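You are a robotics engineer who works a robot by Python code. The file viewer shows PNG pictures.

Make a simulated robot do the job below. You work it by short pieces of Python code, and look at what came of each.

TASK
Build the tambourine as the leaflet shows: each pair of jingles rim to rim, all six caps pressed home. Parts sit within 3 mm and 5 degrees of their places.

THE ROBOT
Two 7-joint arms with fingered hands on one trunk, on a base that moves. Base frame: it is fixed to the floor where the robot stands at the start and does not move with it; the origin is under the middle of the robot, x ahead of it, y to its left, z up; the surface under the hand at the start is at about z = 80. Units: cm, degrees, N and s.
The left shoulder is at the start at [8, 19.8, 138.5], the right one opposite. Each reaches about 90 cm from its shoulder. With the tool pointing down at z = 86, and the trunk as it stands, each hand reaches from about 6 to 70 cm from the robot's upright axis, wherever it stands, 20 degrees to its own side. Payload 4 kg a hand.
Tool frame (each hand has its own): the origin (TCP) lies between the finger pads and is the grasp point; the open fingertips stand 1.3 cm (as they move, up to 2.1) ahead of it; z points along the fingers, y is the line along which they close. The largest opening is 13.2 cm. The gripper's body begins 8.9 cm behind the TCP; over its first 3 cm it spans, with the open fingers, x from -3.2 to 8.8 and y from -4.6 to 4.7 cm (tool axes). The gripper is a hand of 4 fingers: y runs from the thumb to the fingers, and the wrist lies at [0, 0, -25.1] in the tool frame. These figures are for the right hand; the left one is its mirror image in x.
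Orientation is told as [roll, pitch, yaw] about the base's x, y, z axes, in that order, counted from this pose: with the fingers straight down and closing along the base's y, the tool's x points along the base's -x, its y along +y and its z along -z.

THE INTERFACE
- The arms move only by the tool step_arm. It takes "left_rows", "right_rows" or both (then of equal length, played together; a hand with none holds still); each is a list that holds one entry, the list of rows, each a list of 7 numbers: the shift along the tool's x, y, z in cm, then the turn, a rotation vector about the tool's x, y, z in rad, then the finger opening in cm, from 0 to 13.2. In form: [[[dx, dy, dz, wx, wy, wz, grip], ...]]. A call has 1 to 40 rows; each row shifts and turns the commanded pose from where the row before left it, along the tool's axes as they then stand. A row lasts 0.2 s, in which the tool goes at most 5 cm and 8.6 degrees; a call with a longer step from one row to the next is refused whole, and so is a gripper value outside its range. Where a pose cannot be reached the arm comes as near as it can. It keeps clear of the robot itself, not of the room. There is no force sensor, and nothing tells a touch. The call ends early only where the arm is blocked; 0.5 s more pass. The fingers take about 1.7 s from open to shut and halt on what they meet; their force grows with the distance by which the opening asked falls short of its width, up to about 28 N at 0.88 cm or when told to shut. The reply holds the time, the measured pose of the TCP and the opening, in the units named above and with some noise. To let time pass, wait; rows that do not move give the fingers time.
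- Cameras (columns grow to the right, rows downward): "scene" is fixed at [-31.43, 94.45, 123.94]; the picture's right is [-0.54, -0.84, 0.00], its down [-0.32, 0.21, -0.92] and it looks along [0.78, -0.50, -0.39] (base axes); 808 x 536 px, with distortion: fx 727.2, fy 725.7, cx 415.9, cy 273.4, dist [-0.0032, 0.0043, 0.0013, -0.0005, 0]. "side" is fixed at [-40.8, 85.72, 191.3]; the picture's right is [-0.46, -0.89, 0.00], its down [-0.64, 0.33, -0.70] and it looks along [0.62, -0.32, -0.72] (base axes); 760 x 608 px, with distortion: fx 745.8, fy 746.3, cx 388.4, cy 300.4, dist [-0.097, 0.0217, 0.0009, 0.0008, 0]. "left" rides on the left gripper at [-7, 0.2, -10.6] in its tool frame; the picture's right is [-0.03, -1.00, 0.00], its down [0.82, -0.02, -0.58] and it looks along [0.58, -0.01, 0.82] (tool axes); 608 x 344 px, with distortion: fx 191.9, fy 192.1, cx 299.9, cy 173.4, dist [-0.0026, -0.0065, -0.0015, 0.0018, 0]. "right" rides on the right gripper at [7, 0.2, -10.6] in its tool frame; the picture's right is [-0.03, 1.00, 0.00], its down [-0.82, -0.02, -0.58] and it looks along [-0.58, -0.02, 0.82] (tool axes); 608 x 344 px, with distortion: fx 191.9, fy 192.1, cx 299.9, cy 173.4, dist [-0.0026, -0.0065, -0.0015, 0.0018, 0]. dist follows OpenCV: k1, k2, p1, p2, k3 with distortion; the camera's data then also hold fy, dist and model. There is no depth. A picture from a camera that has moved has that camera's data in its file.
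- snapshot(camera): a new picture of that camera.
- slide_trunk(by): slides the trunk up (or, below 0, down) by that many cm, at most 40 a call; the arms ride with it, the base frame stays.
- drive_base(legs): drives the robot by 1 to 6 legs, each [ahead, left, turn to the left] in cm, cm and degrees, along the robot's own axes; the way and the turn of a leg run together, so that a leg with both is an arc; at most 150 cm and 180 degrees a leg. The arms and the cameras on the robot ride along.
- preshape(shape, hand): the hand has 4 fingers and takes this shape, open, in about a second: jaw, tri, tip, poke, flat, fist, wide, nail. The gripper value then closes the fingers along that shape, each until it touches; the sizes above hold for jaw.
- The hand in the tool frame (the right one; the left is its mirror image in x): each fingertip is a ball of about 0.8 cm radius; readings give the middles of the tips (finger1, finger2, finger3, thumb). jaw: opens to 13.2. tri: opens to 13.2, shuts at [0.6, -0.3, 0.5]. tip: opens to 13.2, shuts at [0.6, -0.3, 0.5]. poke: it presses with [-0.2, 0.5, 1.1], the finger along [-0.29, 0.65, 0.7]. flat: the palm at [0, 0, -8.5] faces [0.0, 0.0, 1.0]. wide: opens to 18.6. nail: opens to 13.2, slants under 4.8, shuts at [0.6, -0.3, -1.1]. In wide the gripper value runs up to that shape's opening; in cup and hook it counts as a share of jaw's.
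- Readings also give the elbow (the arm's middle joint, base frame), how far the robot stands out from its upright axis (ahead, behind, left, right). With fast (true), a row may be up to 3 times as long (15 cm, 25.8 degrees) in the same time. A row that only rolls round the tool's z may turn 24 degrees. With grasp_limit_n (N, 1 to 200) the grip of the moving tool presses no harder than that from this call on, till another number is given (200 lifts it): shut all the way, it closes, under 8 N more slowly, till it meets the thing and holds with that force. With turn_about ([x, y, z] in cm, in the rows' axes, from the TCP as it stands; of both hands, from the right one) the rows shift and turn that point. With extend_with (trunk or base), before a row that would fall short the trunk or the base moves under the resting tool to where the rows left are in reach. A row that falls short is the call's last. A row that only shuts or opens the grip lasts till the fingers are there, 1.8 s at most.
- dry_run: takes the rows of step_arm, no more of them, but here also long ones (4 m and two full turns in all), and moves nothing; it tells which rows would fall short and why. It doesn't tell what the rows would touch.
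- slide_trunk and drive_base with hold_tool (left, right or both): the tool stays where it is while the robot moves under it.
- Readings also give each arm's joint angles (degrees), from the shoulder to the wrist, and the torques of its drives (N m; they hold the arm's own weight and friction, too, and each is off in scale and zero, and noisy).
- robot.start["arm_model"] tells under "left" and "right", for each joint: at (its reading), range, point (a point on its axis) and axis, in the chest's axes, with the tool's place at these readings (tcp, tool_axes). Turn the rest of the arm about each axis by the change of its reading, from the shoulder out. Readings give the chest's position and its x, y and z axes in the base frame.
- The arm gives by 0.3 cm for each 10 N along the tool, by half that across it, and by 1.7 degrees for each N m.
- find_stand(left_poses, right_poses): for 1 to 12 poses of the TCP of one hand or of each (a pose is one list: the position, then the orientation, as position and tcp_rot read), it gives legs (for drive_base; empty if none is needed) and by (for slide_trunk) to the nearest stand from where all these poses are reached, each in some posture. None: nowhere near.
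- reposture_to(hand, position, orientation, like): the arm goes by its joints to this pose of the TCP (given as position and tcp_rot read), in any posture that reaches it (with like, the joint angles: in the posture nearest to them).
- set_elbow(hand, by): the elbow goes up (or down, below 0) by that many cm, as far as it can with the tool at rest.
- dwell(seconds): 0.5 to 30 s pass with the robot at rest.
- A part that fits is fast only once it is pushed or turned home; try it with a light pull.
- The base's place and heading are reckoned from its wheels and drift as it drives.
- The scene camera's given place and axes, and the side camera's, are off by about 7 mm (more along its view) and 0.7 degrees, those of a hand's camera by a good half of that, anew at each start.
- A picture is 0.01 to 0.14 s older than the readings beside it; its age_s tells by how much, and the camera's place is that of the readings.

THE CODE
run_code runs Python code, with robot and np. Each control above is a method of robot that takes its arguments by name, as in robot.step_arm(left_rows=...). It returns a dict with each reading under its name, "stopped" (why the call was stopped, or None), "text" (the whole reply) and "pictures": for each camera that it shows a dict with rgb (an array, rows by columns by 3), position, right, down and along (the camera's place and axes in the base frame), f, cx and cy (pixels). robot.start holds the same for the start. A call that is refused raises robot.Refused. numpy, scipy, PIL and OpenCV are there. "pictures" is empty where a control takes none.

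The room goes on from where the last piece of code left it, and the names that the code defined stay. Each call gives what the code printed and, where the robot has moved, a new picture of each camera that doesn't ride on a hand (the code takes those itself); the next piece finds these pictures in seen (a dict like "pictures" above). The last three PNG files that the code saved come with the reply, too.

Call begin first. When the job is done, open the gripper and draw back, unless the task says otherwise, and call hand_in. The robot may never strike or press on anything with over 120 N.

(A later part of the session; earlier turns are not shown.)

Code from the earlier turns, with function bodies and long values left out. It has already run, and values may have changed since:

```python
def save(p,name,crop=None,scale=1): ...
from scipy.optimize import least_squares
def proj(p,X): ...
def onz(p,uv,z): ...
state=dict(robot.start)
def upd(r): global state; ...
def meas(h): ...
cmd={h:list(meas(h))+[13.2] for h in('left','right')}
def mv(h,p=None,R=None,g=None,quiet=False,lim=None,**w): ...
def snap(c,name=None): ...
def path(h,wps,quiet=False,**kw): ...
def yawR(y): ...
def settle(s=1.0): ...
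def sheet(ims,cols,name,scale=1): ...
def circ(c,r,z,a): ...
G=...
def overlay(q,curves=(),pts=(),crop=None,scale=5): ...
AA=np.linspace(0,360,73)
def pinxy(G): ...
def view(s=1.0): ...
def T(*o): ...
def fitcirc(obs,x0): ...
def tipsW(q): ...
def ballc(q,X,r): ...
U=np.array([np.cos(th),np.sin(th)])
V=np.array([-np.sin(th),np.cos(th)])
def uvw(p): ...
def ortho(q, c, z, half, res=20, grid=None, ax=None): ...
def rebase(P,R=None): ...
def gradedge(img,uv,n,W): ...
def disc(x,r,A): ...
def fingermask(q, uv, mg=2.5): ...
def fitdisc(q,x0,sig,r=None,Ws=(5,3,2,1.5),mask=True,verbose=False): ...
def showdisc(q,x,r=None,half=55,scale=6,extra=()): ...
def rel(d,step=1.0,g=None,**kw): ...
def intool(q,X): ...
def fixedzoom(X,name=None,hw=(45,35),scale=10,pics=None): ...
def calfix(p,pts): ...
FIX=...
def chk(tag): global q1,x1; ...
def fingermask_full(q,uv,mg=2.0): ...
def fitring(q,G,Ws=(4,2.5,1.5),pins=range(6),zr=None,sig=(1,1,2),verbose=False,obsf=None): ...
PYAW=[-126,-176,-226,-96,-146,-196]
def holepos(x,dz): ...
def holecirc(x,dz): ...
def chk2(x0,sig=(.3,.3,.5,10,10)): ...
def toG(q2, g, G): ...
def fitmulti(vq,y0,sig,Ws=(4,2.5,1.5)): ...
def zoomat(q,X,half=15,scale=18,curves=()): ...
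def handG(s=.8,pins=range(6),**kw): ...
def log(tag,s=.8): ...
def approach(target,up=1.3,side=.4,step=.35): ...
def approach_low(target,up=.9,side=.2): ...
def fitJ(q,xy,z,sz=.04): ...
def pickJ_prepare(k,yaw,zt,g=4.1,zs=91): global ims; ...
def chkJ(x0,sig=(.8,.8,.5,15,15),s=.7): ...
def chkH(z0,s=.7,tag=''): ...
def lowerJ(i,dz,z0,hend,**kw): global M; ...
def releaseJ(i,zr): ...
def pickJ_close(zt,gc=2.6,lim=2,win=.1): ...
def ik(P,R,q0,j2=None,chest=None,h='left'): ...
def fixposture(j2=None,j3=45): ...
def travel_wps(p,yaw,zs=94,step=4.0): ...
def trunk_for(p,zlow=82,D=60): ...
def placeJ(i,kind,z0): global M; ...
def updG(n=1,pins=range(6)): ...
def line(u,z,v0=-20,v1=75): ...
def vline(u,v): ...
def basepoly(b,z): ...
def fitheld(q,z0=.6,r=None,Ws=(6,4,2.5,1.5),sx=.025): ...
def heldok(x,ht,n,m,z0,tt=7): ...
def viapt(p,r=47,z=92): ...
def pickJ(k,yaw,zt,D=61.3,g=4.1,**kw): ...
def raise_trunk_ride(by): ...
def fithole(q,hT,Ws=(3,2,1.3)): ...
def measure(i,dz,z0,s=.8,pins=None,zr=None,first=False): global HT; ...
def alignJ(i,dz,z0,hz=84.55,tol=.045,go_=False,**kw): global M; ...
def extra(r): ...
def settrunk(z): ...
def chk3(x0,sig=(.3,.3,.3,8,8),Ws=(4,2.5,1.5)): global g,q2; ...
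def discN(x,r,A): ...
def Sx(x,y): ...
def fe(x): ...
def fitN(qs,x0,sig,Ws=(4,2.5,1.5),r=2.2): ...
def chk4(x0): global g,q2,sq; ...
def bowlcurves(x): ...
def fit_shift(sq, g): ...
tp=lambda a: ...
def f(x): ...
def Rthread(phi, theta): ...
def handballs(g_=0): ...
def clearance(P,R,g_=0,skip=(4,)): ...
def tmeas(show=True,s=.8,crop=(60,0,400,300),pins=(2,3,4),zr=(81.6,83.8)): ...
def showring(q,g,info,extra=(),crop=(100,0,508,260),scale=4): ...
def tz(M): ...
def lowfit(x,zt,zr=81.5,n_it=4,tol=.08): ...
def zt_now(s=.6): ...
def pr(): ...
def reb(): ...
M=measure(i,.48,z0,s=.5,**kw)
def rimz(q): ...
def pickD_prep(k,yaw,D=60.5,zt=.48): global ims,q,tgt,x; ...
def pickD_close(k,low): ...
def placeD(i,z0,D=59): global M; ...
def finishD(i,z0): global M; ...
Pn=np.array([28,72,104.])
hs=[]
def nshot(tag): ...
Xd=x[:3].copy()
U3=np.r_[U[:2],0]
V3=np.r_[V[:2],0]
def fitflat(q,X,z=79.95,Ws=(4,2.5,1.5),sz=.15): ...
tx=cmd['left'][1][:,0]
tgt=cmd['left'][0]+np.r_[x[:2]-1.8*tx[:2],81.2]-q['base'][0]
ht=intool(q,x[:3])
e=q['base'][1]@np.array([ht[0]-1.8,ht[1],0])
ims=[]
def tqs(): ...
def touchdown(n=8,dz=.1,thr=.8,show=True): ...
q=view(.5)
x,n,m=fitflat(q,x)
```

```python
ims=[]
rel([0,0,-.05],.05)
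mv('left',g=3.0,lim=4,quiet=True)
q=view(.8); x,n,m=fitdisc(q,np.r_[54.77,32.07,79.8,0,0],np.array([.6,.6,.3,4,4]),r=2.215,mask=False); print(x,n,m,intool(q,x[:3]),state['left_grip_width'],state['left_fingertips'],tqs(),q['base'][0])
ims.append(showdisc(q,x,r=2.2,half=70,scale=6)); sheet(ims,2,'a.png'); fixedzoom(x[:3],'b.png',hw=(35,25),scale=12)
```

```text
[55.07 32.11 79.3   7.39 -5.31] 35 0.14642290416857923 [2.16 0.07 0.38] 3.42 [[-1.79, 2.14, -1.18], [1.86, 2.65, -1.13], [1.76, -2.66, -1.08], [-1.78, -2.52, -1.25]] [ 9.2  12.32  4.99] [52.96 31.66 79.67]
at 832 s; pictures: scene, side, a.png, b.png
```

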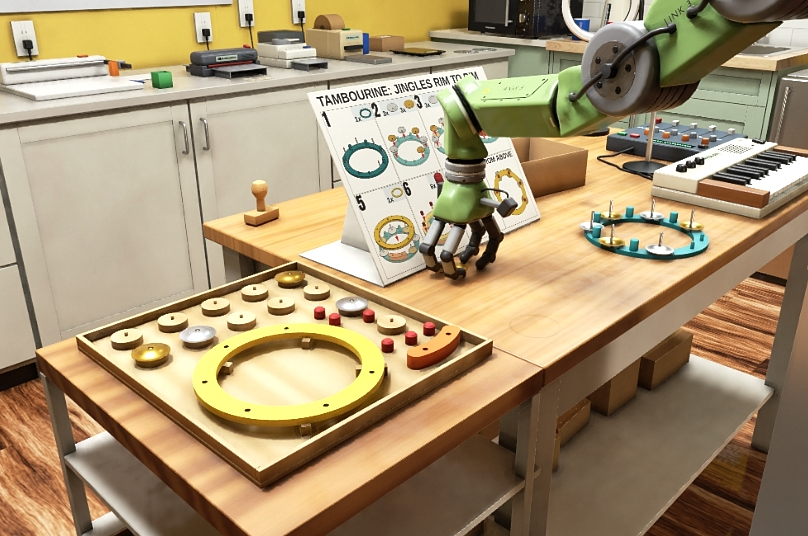

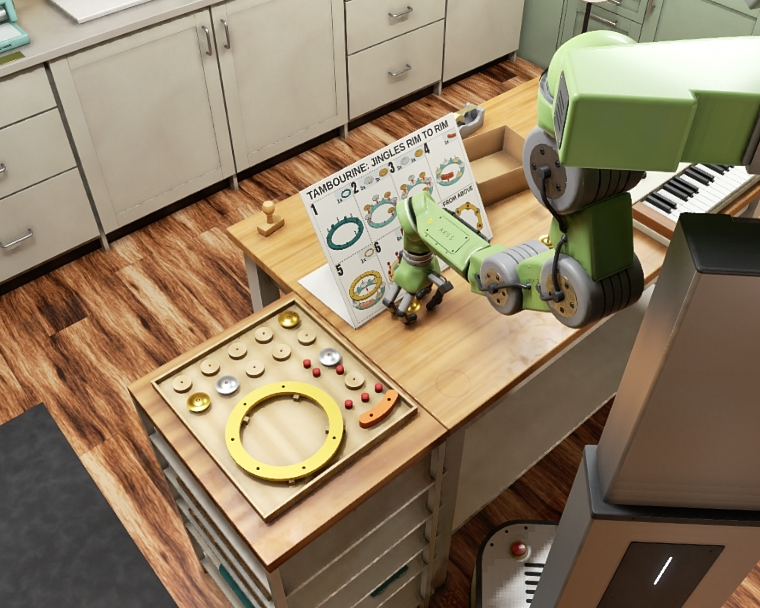

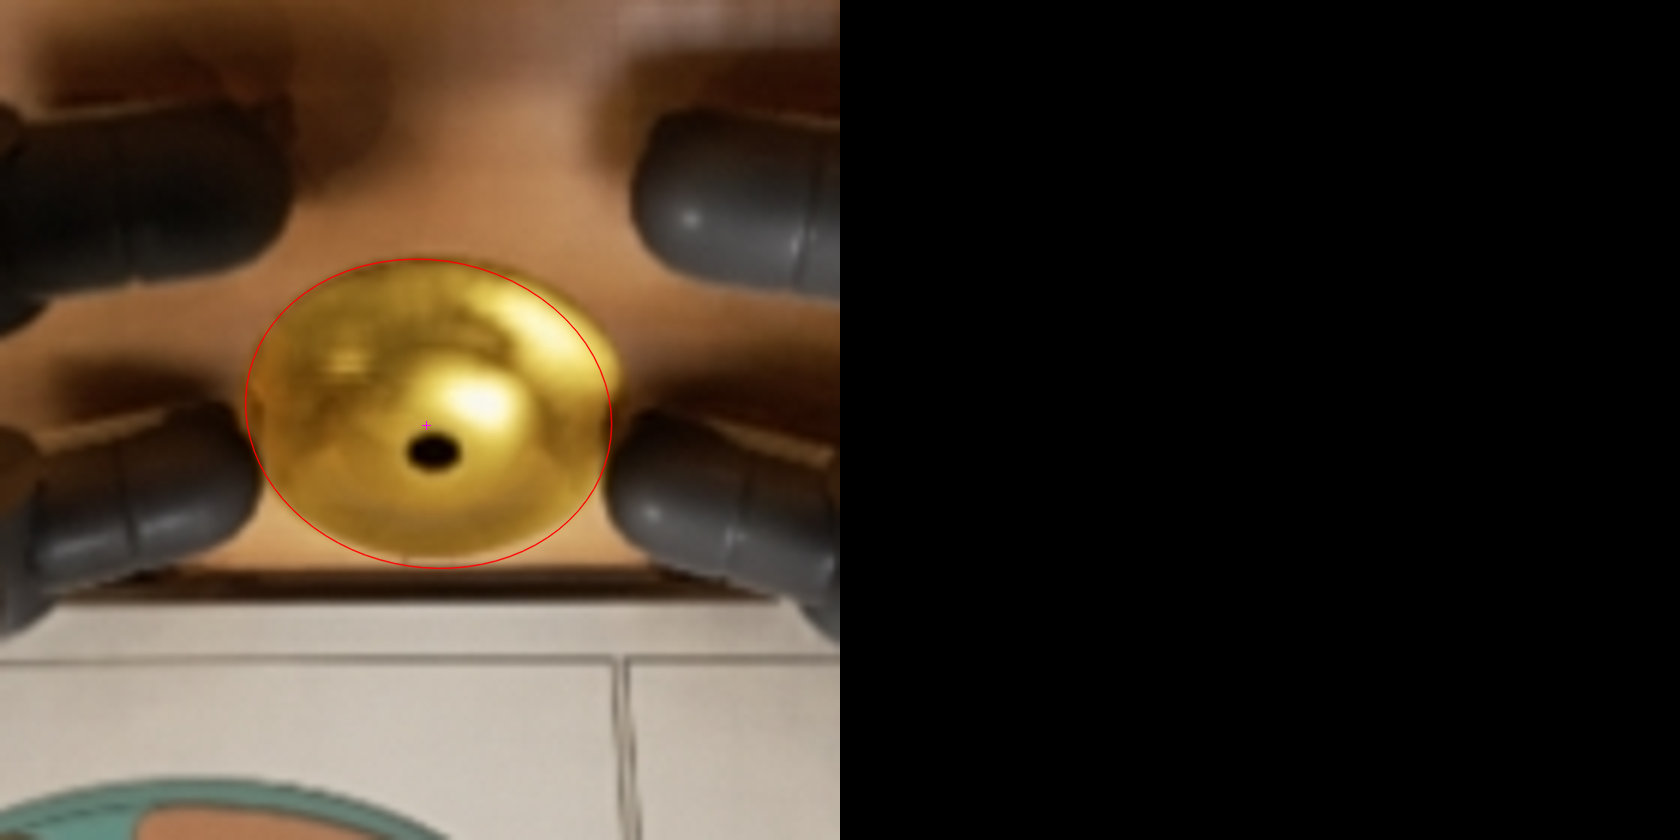

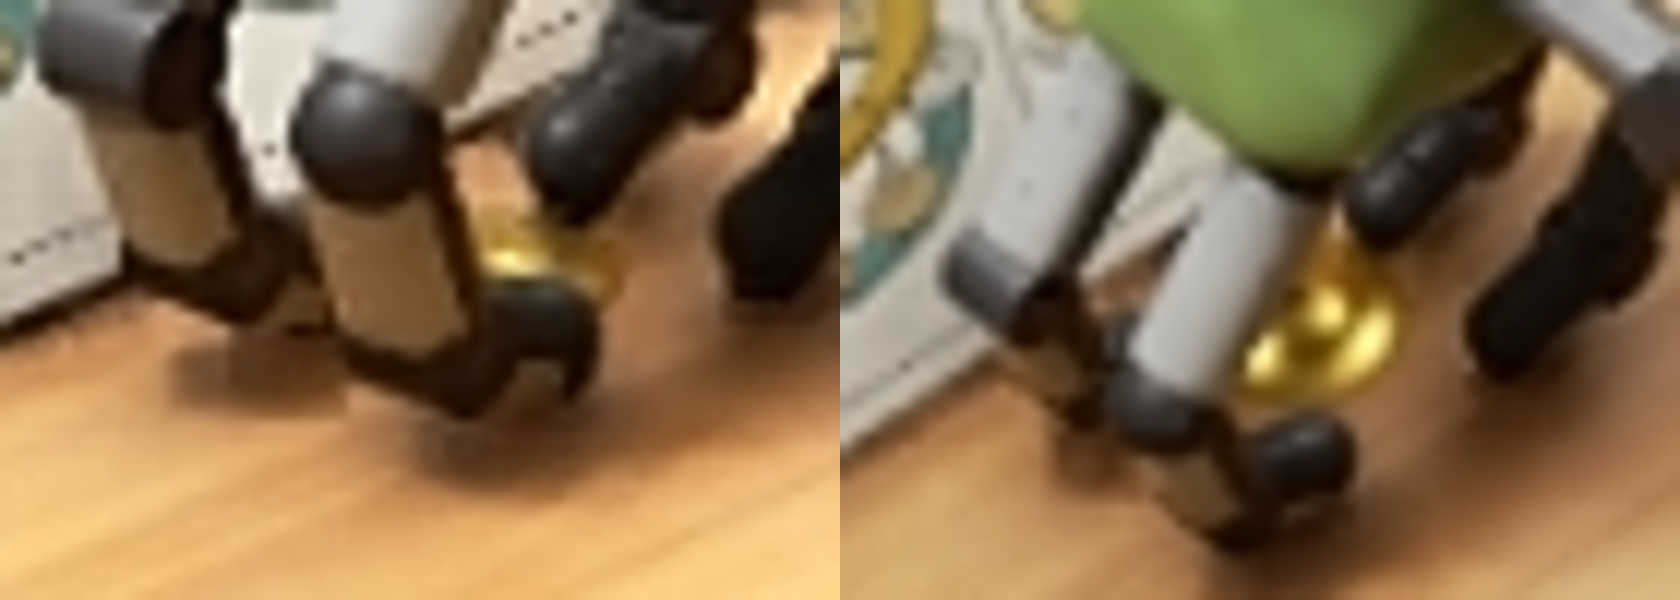

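```python
def holepx(q,X,rad=7):
    u=proj(q,X)[0]; yy,xx=np.mgrid[int(u[1])-rad:int(u[1])+rad+1,int(u[0])-rad:int(u[0])+rad+1]
    L=q['rgb'][yy,xx].astype(float).sum(2); w=np.clip(np.median(L)*.55-L,0,None)
    return np.array([(w*xx).sum(),(w*yy).sum()])/w.sum() if w.sum()>0 else None
HX=np.array([54.77,32.07,80.3]); print(holepx(q,HX)); ims=[overlay(q,crop=(240,120,360,220),scale=5)]
for dz in (.35,.3):
    rel([0,0,dz],.15); q=view(.7); print(q['base'][0],holepx(q,HX),state['left_fingertips']); ims.append(overlay(q,crop=(240,120,360,220),scale=5))
sheet(ims,3,'a.png'); fixedzoom(HX,'b.png',hw=(35,25),scale=12)
```

```text
[299.7  196.83]
[53.   31.64 79.98] [299.73 196.76] [[-1.79, 2.14, -1.18], [1.86, 2.65, -1.13], [1.76, -2.66, -1.08], [-1.78, -2.52, -1.25]]
[53.09 31.56 80.34] [299.74 196.47] [[-1.79, 2.14, -1.18], [1.86, 2.65, -1.13], [1.76, -2.66, -1.08], [-1.78, -2.52, -1.25]]
at 835 s; pictures: scene, side, a.png, b.png
```

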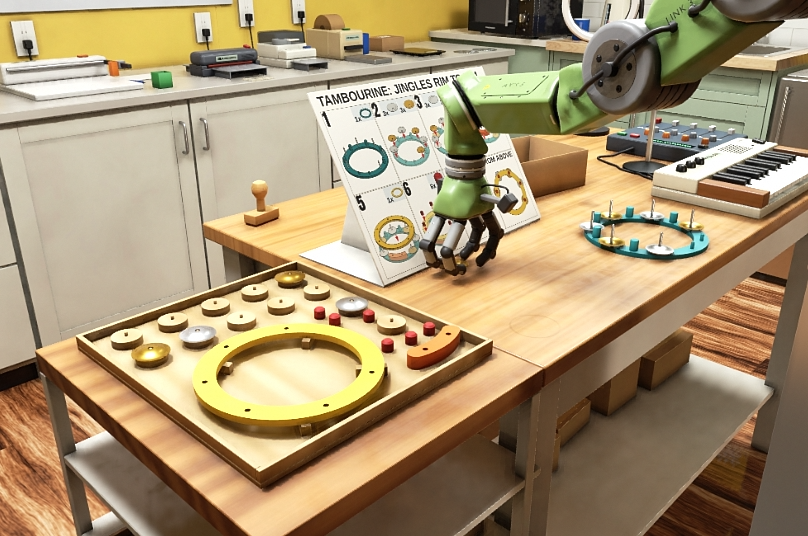

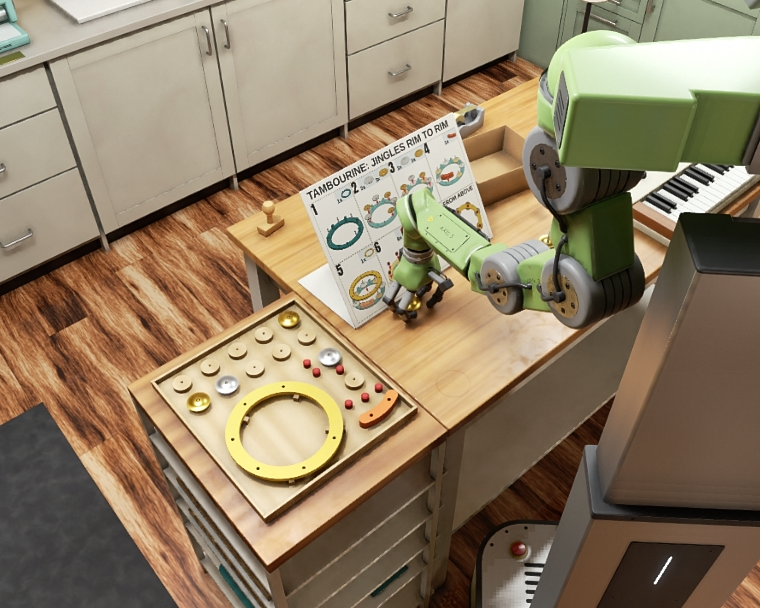

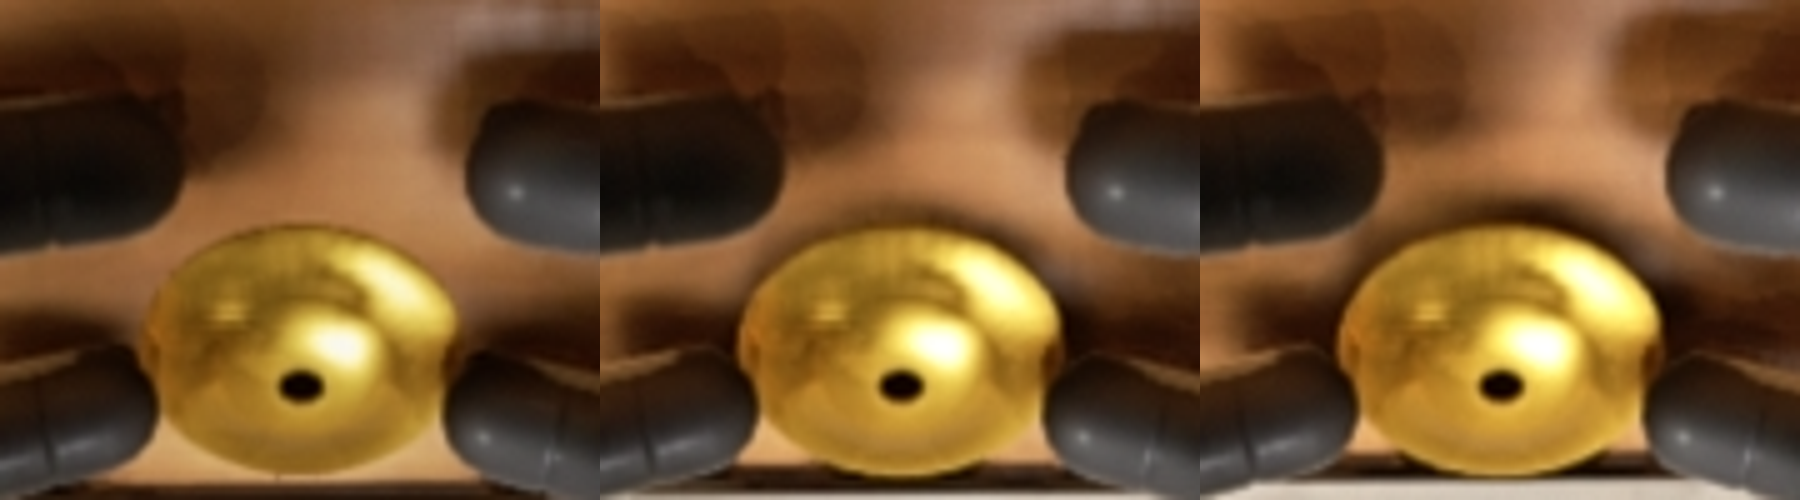

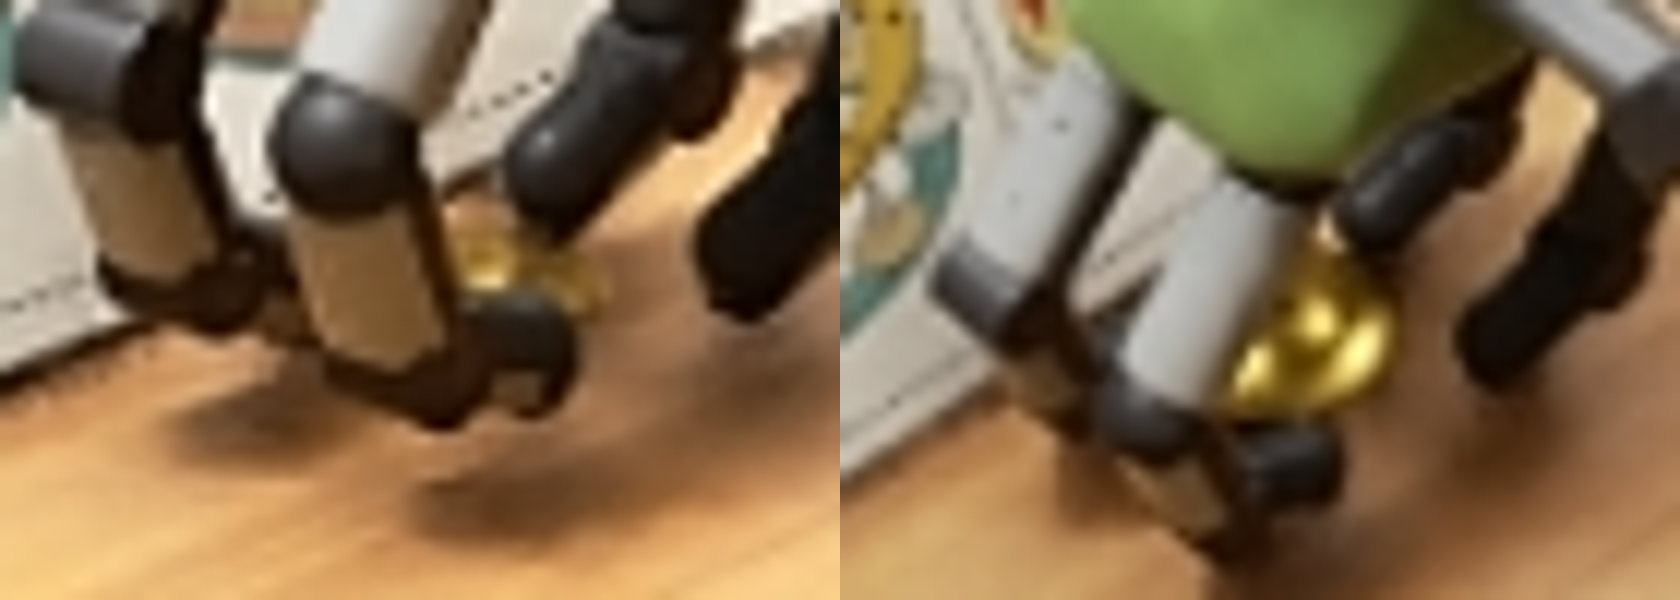

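```python
def hp(q): P,R=q['base']; return holepx(q,P+R@np.array([1.8,0,-.6]))
ims=[]
rel(-2.5*U3-3*V3,.6); q=view(.7); print(q['base'][0],hp(q)); ims.append(overlay(q,crop=(240,120,360,220),scale=5))
q=view(4); print(q['base'][0],hp(q)); ims.append(overlay(q,crop=(240,120,360,220),scale=5))
rel(-6*V3+1.0*U3,2); q=view(.7); print(q['base'][0],hp(q),state['left_fingertips']); ims.append(overlay(q,crop=(240,120,360,220),scale=5))
sheet(ims,3,'a.png')
```

```text
[51.25 28.17 80.31] [299.71 196.77]
[51.25 28.17 80.31] [299.72 196.78]
[53.7  22.61 80.36] [299.74 196.76] [[-1.79, 2.14, -1.18], [1.86, 2.65, -1.13], [1.76, -2.66, -1.08], [-1.78, -2.52, -1.25]]
at 844 s; pictures: scene, side, a.png
```

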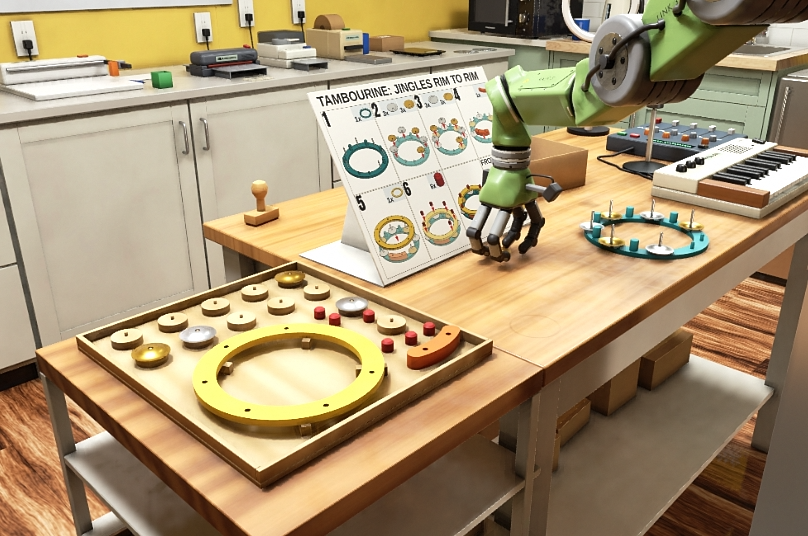

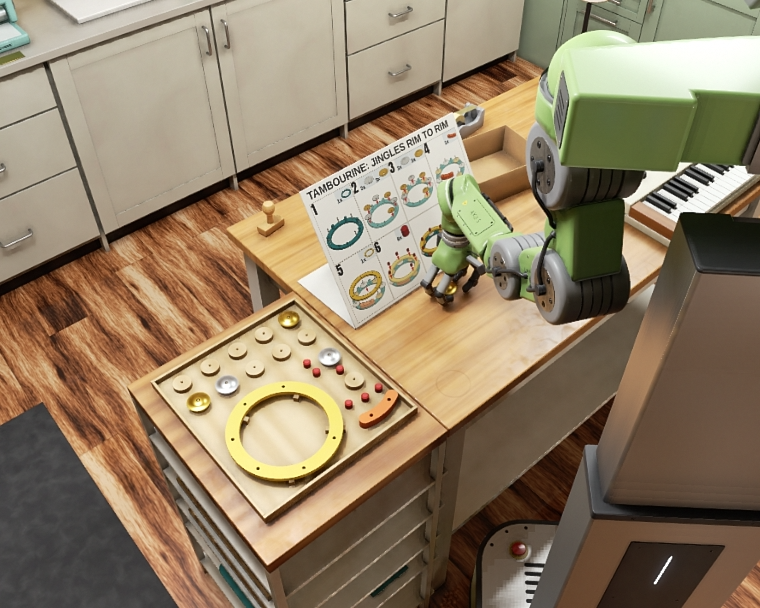

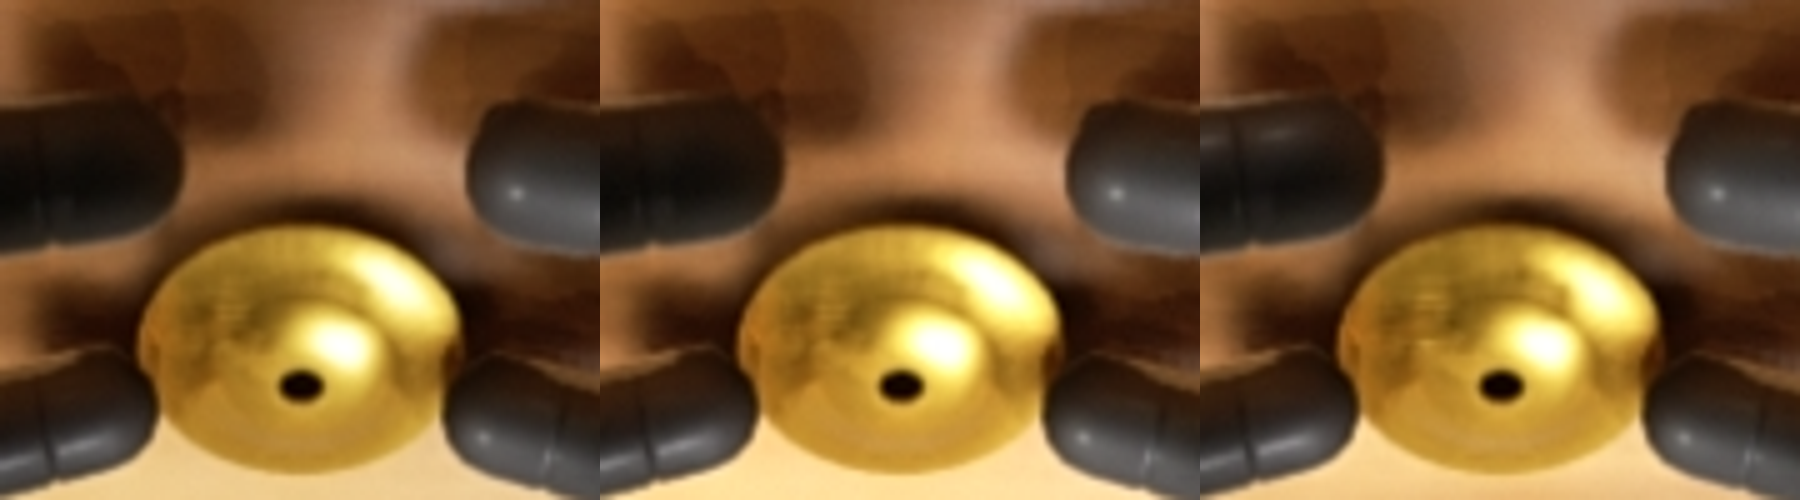

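```python
def avgview(n=3,s=.7):
    q=view(s); rg=[q['rgb']]+[snap('left')['rgb'] for _ in range(n-1)]; q=dict(q); q['rgb']=np.mean(rg,0).astype(np.uint8); return q
def rimT(q,c0,sig=(.3,.2,.15,4,4),Ws=(4,2.5,1.5),r=2.215):
    P,R=q['base']; img=q['rgb'].astype(float); A=np.arange(0,360,4.); y0=np.r_[c0,0,0]; y=y0.copy()
    def X(y): return np.r_[P+R@y[:3],y[3:5]]
    for W in Ws:
        uv=proj(q,disc(X(y),r,A)); T_=proj(q,disc(X(y),r,A+.5))-uv; T_/=np.linalg.norm(T_,axis=1,keepdims=True); n=np.stack([T_[:,1],-T_[:,0]],1)
        off,ok,b=gradedge(img,uv,n,W); e=uv+off[:,None]*n
        for t in q['tips']:
            Xb=P+R@t; ok&=np.linalg.norm(uv-proj(q,Xb)[0],axis=1)>.8*q['f']/((Xb-q['position'])@q['along'])+5
        def f(v):
            a=((proj(q,disc(X(v),r,A[ok]))-e[ok])*n[ok]).sum(1)/.3
            return np.r_[np.sign(a)*np.sqrt(np.log1p(a*a)),(v-y0)/np.array(sig)]
        y=least_squares(f,y).x
    res=((proj(q,disc(X(y),r,A[ok]))-e[ok])*n[ok]).sum(1)
    return y,X(y),int((abs(res)<.4).sum()),int(ok.sum())
q=avgview(); ims=[]
y,xw,n,n0=rimT(q,[1.85,0,-.26]); print(y,n,n0); ims.append(showdisc(q,xw,r=2.215,half=50,scale=5))
for z_ in (-.64,-.74,-.84): print(fithole(q,np.array([1.85+(z_+.74)*.88,0,z_])))
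rel(-2*V3-1.5*U3+[0,0,3],1.0); 
i=1; pin=pinxy(G)[i]; RY=yawR(PYAW[i])
path('left',[dict(p=np.r_[pin-1.85*RY[:2,0]+[0,7],86],R=RY,step=1.2,ang=2),dict(p=np.r_[pin-1.85*RY[:2,0],85.5],step=1.0)])
q=avgview(); y,xw,n,n0=rimT(q,[1.85,0,-.26]); print(y,n,n0); ims.append(showdisc(q,xw,r=2.215,half=50,scale=5))
for z_ in (-.64,-.74,-.84): print(fithole(q,np.array([1.85+(z_+.74)*.88,0,z_])))
q2,g,info=fitring(q,G,pins=[j for j in range(6) if j!=i],zr=(82.3,83.9),verbose=True)
sheet(ims,3,'a.png'); save(showring(q2,g,info,crop=(100,0,508,300),scale=3.5),'b.png')
```

```text
[ 1.68  0.01 -0.14  0.01  0.43] 51 51
(array([ 1.91, -0.02, -0.64]), np.float64(0.3109186937175407), 3)
(array([ 1.79,  0.01, -0.74]), np.float64(0.3325135929552384), 2)
(array([ 1.74,  0.01, -0.84]), np.float64(0.31815445137560106), 3)
["left joints allow a turn about the tool's z of: [160.0, -190.0]"]
left t 849.6 p [45.61  4.83 85.72] rpy [0.2, 0.0, -176.2] err [-0.1  -0.02  0.22] rot [-0.2  -0.01 -0.2 ] grip 3.42 q [-9.6, -22.4, 71.8, 37.8, 33.4, -105.2, -12.3]
[ 1.7   0.01 -0.11 -0.26 -0.24] 54 55
(array([ 1.91, -0.05, -0.64]), np.float64(0.28974856771795743), 6)
(array([ 1.77, -0.05, -0.74]), np.float64(0.2698859093224834), 8)
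(array([ 1.47,  0.01, -0.84]), np.float64(0.2929048436792306), 22)
ring [-0.02  0.11  0.19  0.01 -0.    0.08] sd [0.01 0.01 0.04 0.02 0.07 0.05] {'Riw': 19, 'pin': 16, 'Roo': 20, 'Rio': 15} 0.07
at 850 s; pictures: scene, side, a.png, b.png
```

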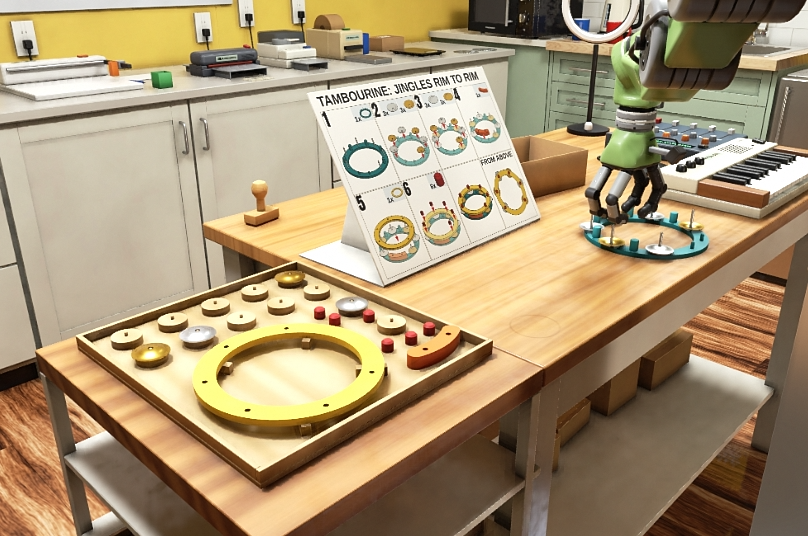

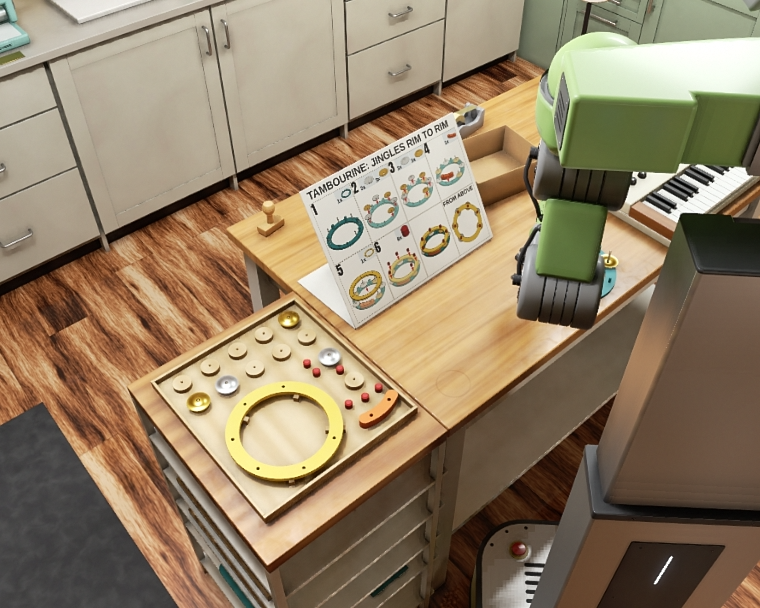

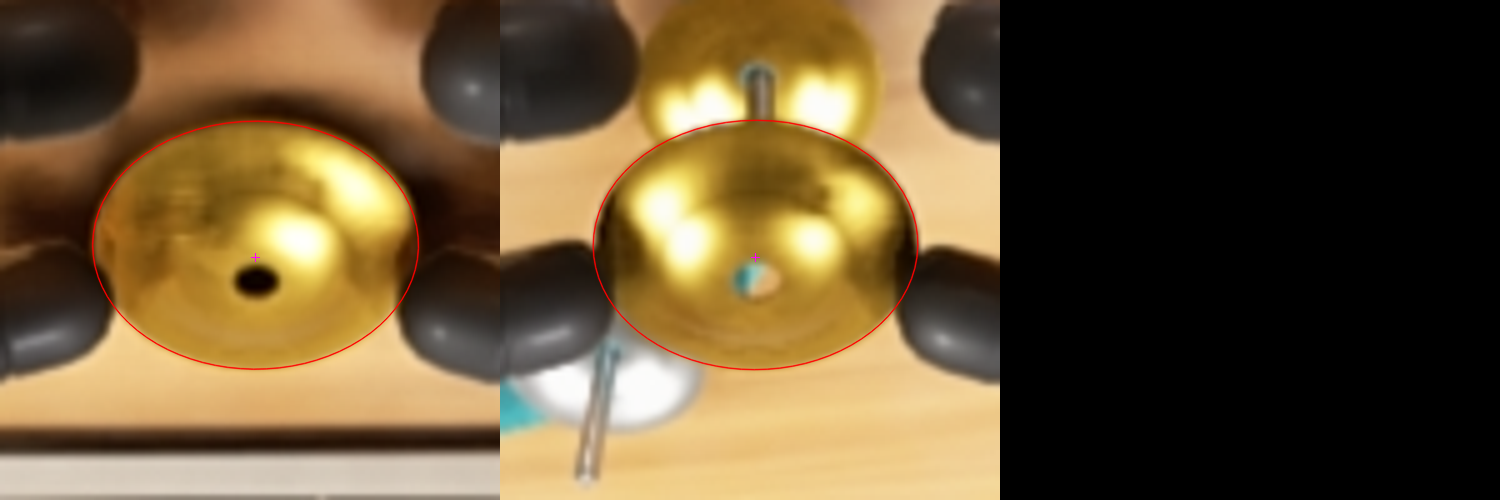

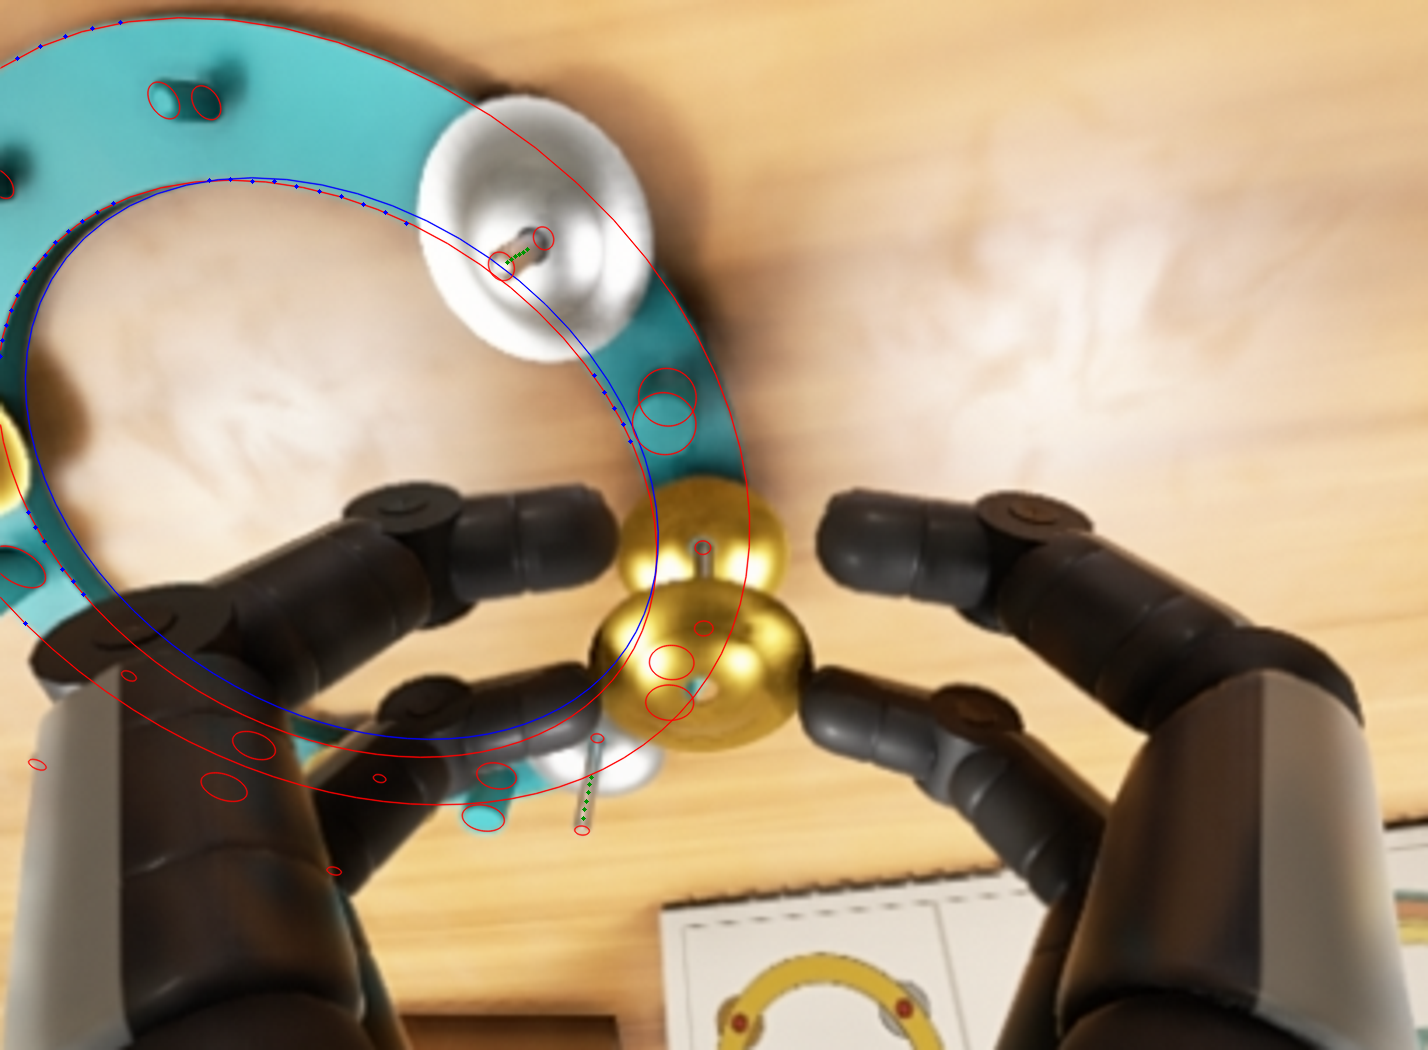

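```python
def holeT(q,uv,z):
    P,R=q['base']; o=(q['position']-P)@R; X=np.ravel(onz(q,np.array(uv),q['position'][2]-10)); d=(X-P)@R-o; return o+d*(z-o[2])/d[2]
print([holeT(q,[299.73,196.77],z) for z in (-.6,-.65,-.7)])
HN=holeT(q,[299.73,196.77],-.64); CN=HN+[0,0,.49]
def measN(i,s=.8):
    q=view(s); q2,g,info=fitring(q,G,pins=[j for j in range(6) if j!=i],zr=(82.3,83.9)); P,R=q2['base']
    y,xw,n,n0=rimT(q2,CN); h=P+R@HN; d=pinxy(g)[i]-h[:2]
    print(' rim',y,n,n0,'| z',round(h[2],2),'pin-hole',d,'| ring',info['x'][:4],round(info['mad'],2))
    im=showdisc(q2,np.r_[P+R@CN,0,0],r=2.215,half=50,scale=4.5,extra=[(circ(h,.32,h[2],AA),1),(circ(pinxy(g)[i],.2,G['ztop'],AA),2)])
    ok=n>=20 and np.abs(y[3:]).max()<6 and np.linalg.norm(y[:3]-CN)<.3 and info['mad']<.15
    return dict(q=q2,g=g,h=h,d=d,im=im,ok=ok,y=y,info=info)
def alignN(i,hz=84.55,tol=.045):
    global M
    M=measN(i); ims.append(M['im'])
    if not M['ok']: return False
    tgt=cmd['left'][0]+np.r_[M['d'],hz+.1-M['h'][2]]
    for it in range(7):
        approach(tgt,up=1.0); M=measN(i)
        if not M['ok']: ims.append(M['im']); return False
        if np.linalg.norm(M['d'])<tol and abs(M['h'][2]-hz)<.2: break
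        tgt=tgt+np.r_[M['d']*(.9 if it==0 else .6),(hz-M['h'][2])*.7]
    ims.append(M['im']); ims.append(overlay(M['q'],crop=(275,170,325,220),scale=9)); return np.linalg.norm(M['d'])<tol*1.4
ims=[]; print(alignN(1)); sheet(ims,4,'a.png')
```

```text
[array([ 1.7 ,  0.01, -0.6 ]), array([ 1.66,  0.01, -0.65]), array([ 1.61,  0.01, -0.7 ])]
 rim [ 1.72  0.01 -0.09 -0.23 -0.35] 53 53 | z 86.37 pin-hole [0.15 0.09] | ring [-0.02  0.11  0.19  0.01] 0.06
 rim [ 1.72  0.   -0.1   0.01  0.42] 35 38 | z 84.67 pin-hole [-0.04  0.01] | ring [0.   0.03 0.18 0.03] 0.07
True
at 853 s; pictures: scene, side, a.png
```

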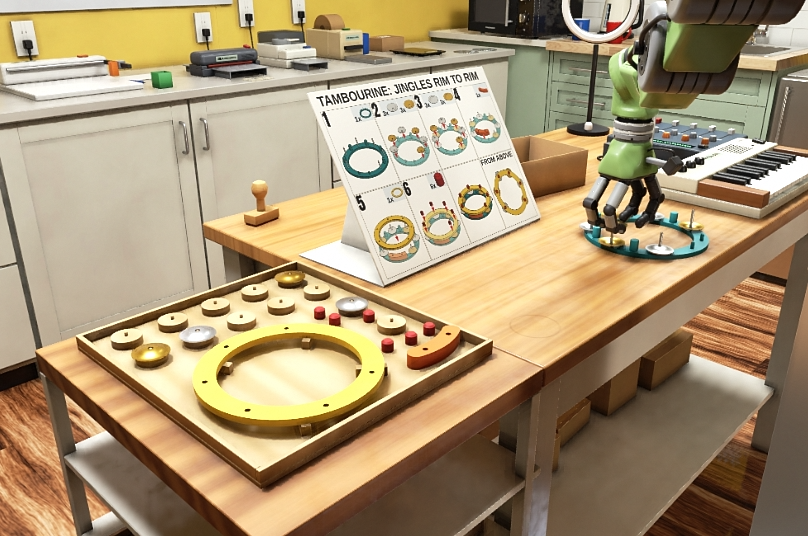

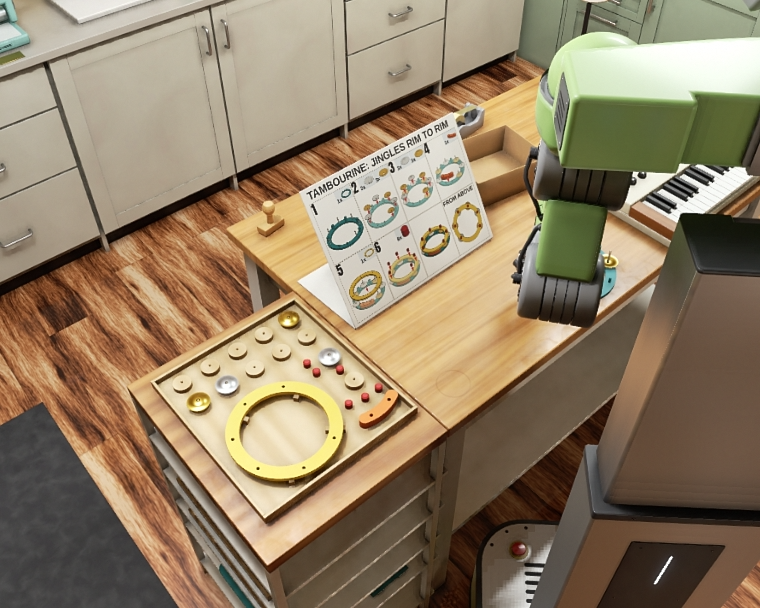

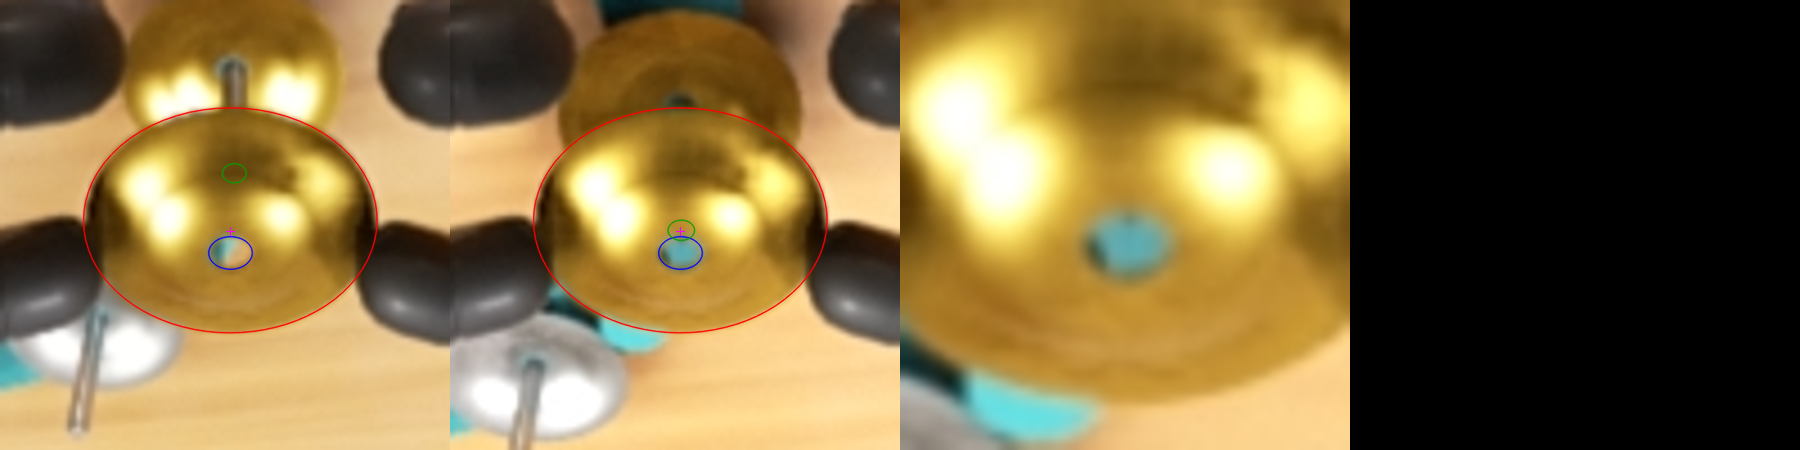

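```python
ims=[]
for hz in (84.25,83.9,83.5):
    rel([0,0,hz-M['h'][2]],.15); M=measN(1,.6); ims.append(overlay(M['q'],crop=(255,150,345,240),scale=5))
    if not M['ok']: break
sheet(ims,4,'a.png')
```

```text
rim [ 1.72 -0.   -0.08 -0.   -0.19] 34 40 | z 84.26 pin-hole [0.05 0.06] | ring [0.03 0.07 0.15 0.08] 0.08
 rim [ 1.72 -0.   -0.1  -0.98 -0.17] 41 42 | z 83.95 pin-hole [-0.04 -0.03] | ring [-0.08  0.02  0.25  0.04] 0.06
 rim [ 1.68  0.   -0.16 -1.31  0.27] 43 46 | z 83.48 pin-hole [-0.05 -0.04] | ring [-0.04  0.07  0.22  0.05] 0.05
at 858 s; pictures: scene, side, a.png
```

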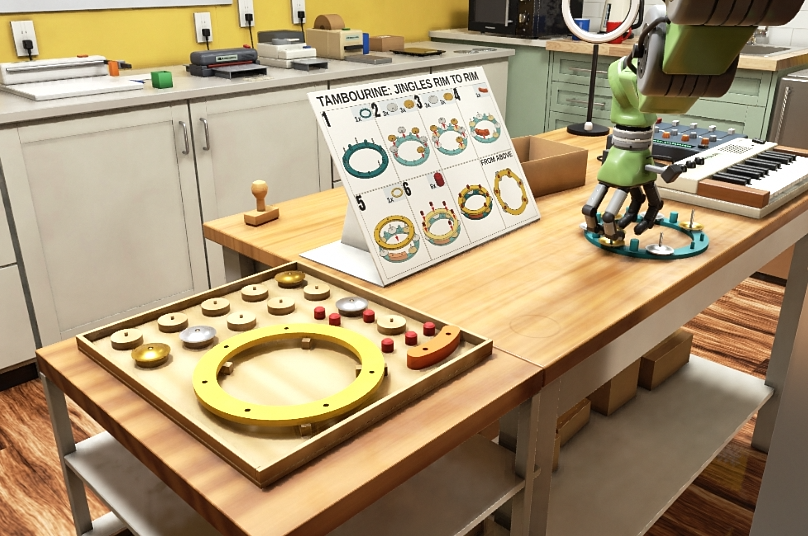

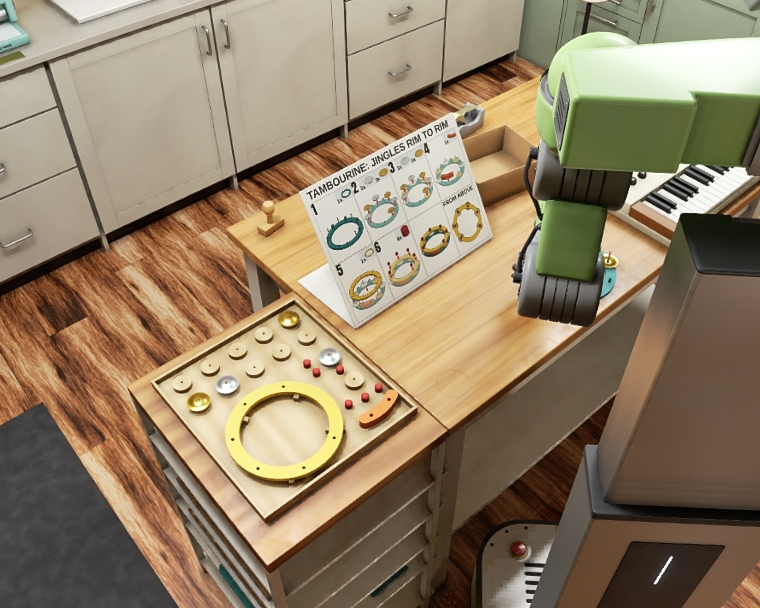

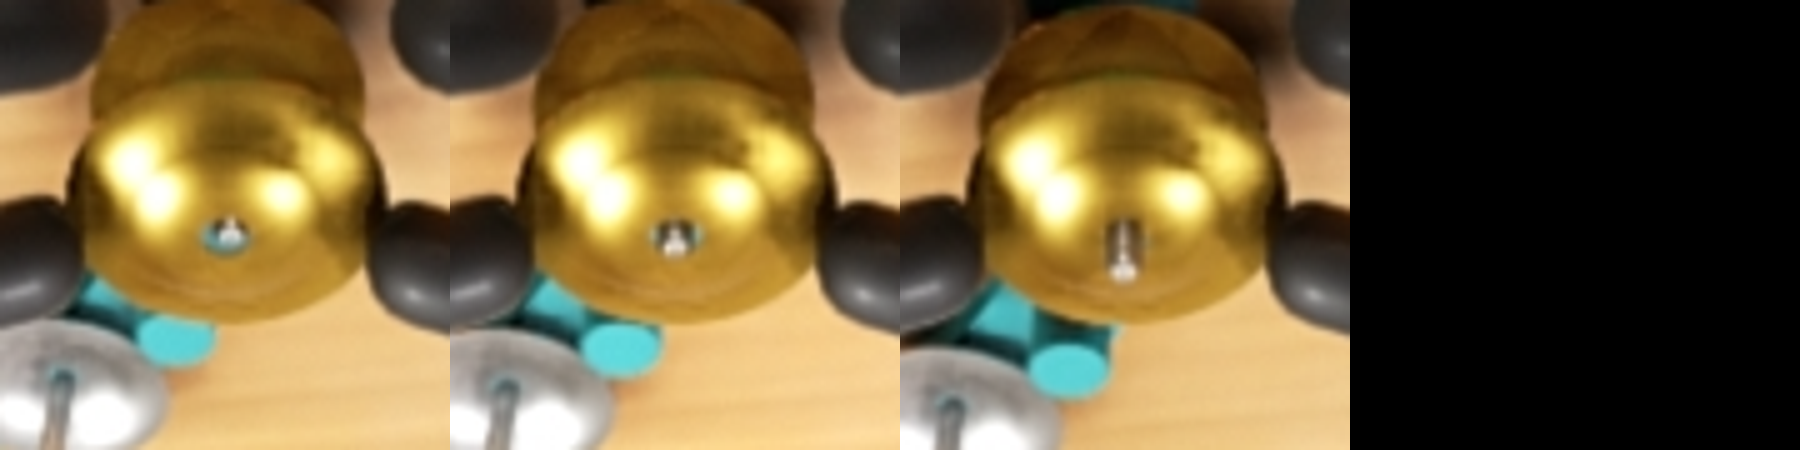

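```python
ims=[]
def releaseN(i):
    mv('left',g=4.7,quiet=True); settle(.6)
    rel([0,0,86.3-meas('left')[0][2]],1.0)
    qq=handG(.6,pins=[j for j in range(6) if j!=i],zr=(82.3,83.9))
    x,n,m=fitdisc(qq,np.r_[pinxy(G)[i],81.35,0,0],np.array([.3,.3,.15,5,5]),r=2.215); print('placed',i,x[:2]-pinxy(G)[i],x[2:],n,round(m,2))
    ims.append(showdisc(qq,x,r=2.215,half=50,scale=4.5))
rel([*(M['d']*.5),83.05-M['h'][2]],.2); M=measN(1,.5); ims.append(M['im'])
releaseN(1)
sheet(ims,4,'a.png'); fixedzoom(np.r_[pinxy(G)[1],81.5],'b.png',hw=(30,22),scale=14)
```

```text
rim [ 1.71 -0.   -0.1  -1.17 -0.53] 43 47 | z 83.04 pin-hole [0.   0.01] | ring [-0.05  0.07  0.39  0.09] 0.06
placed 1 [0.05 0.02] [81.18 -2.46 -0.55] 39 0.12
at 863 s; pictures: scene, side, a.png, b.png
```

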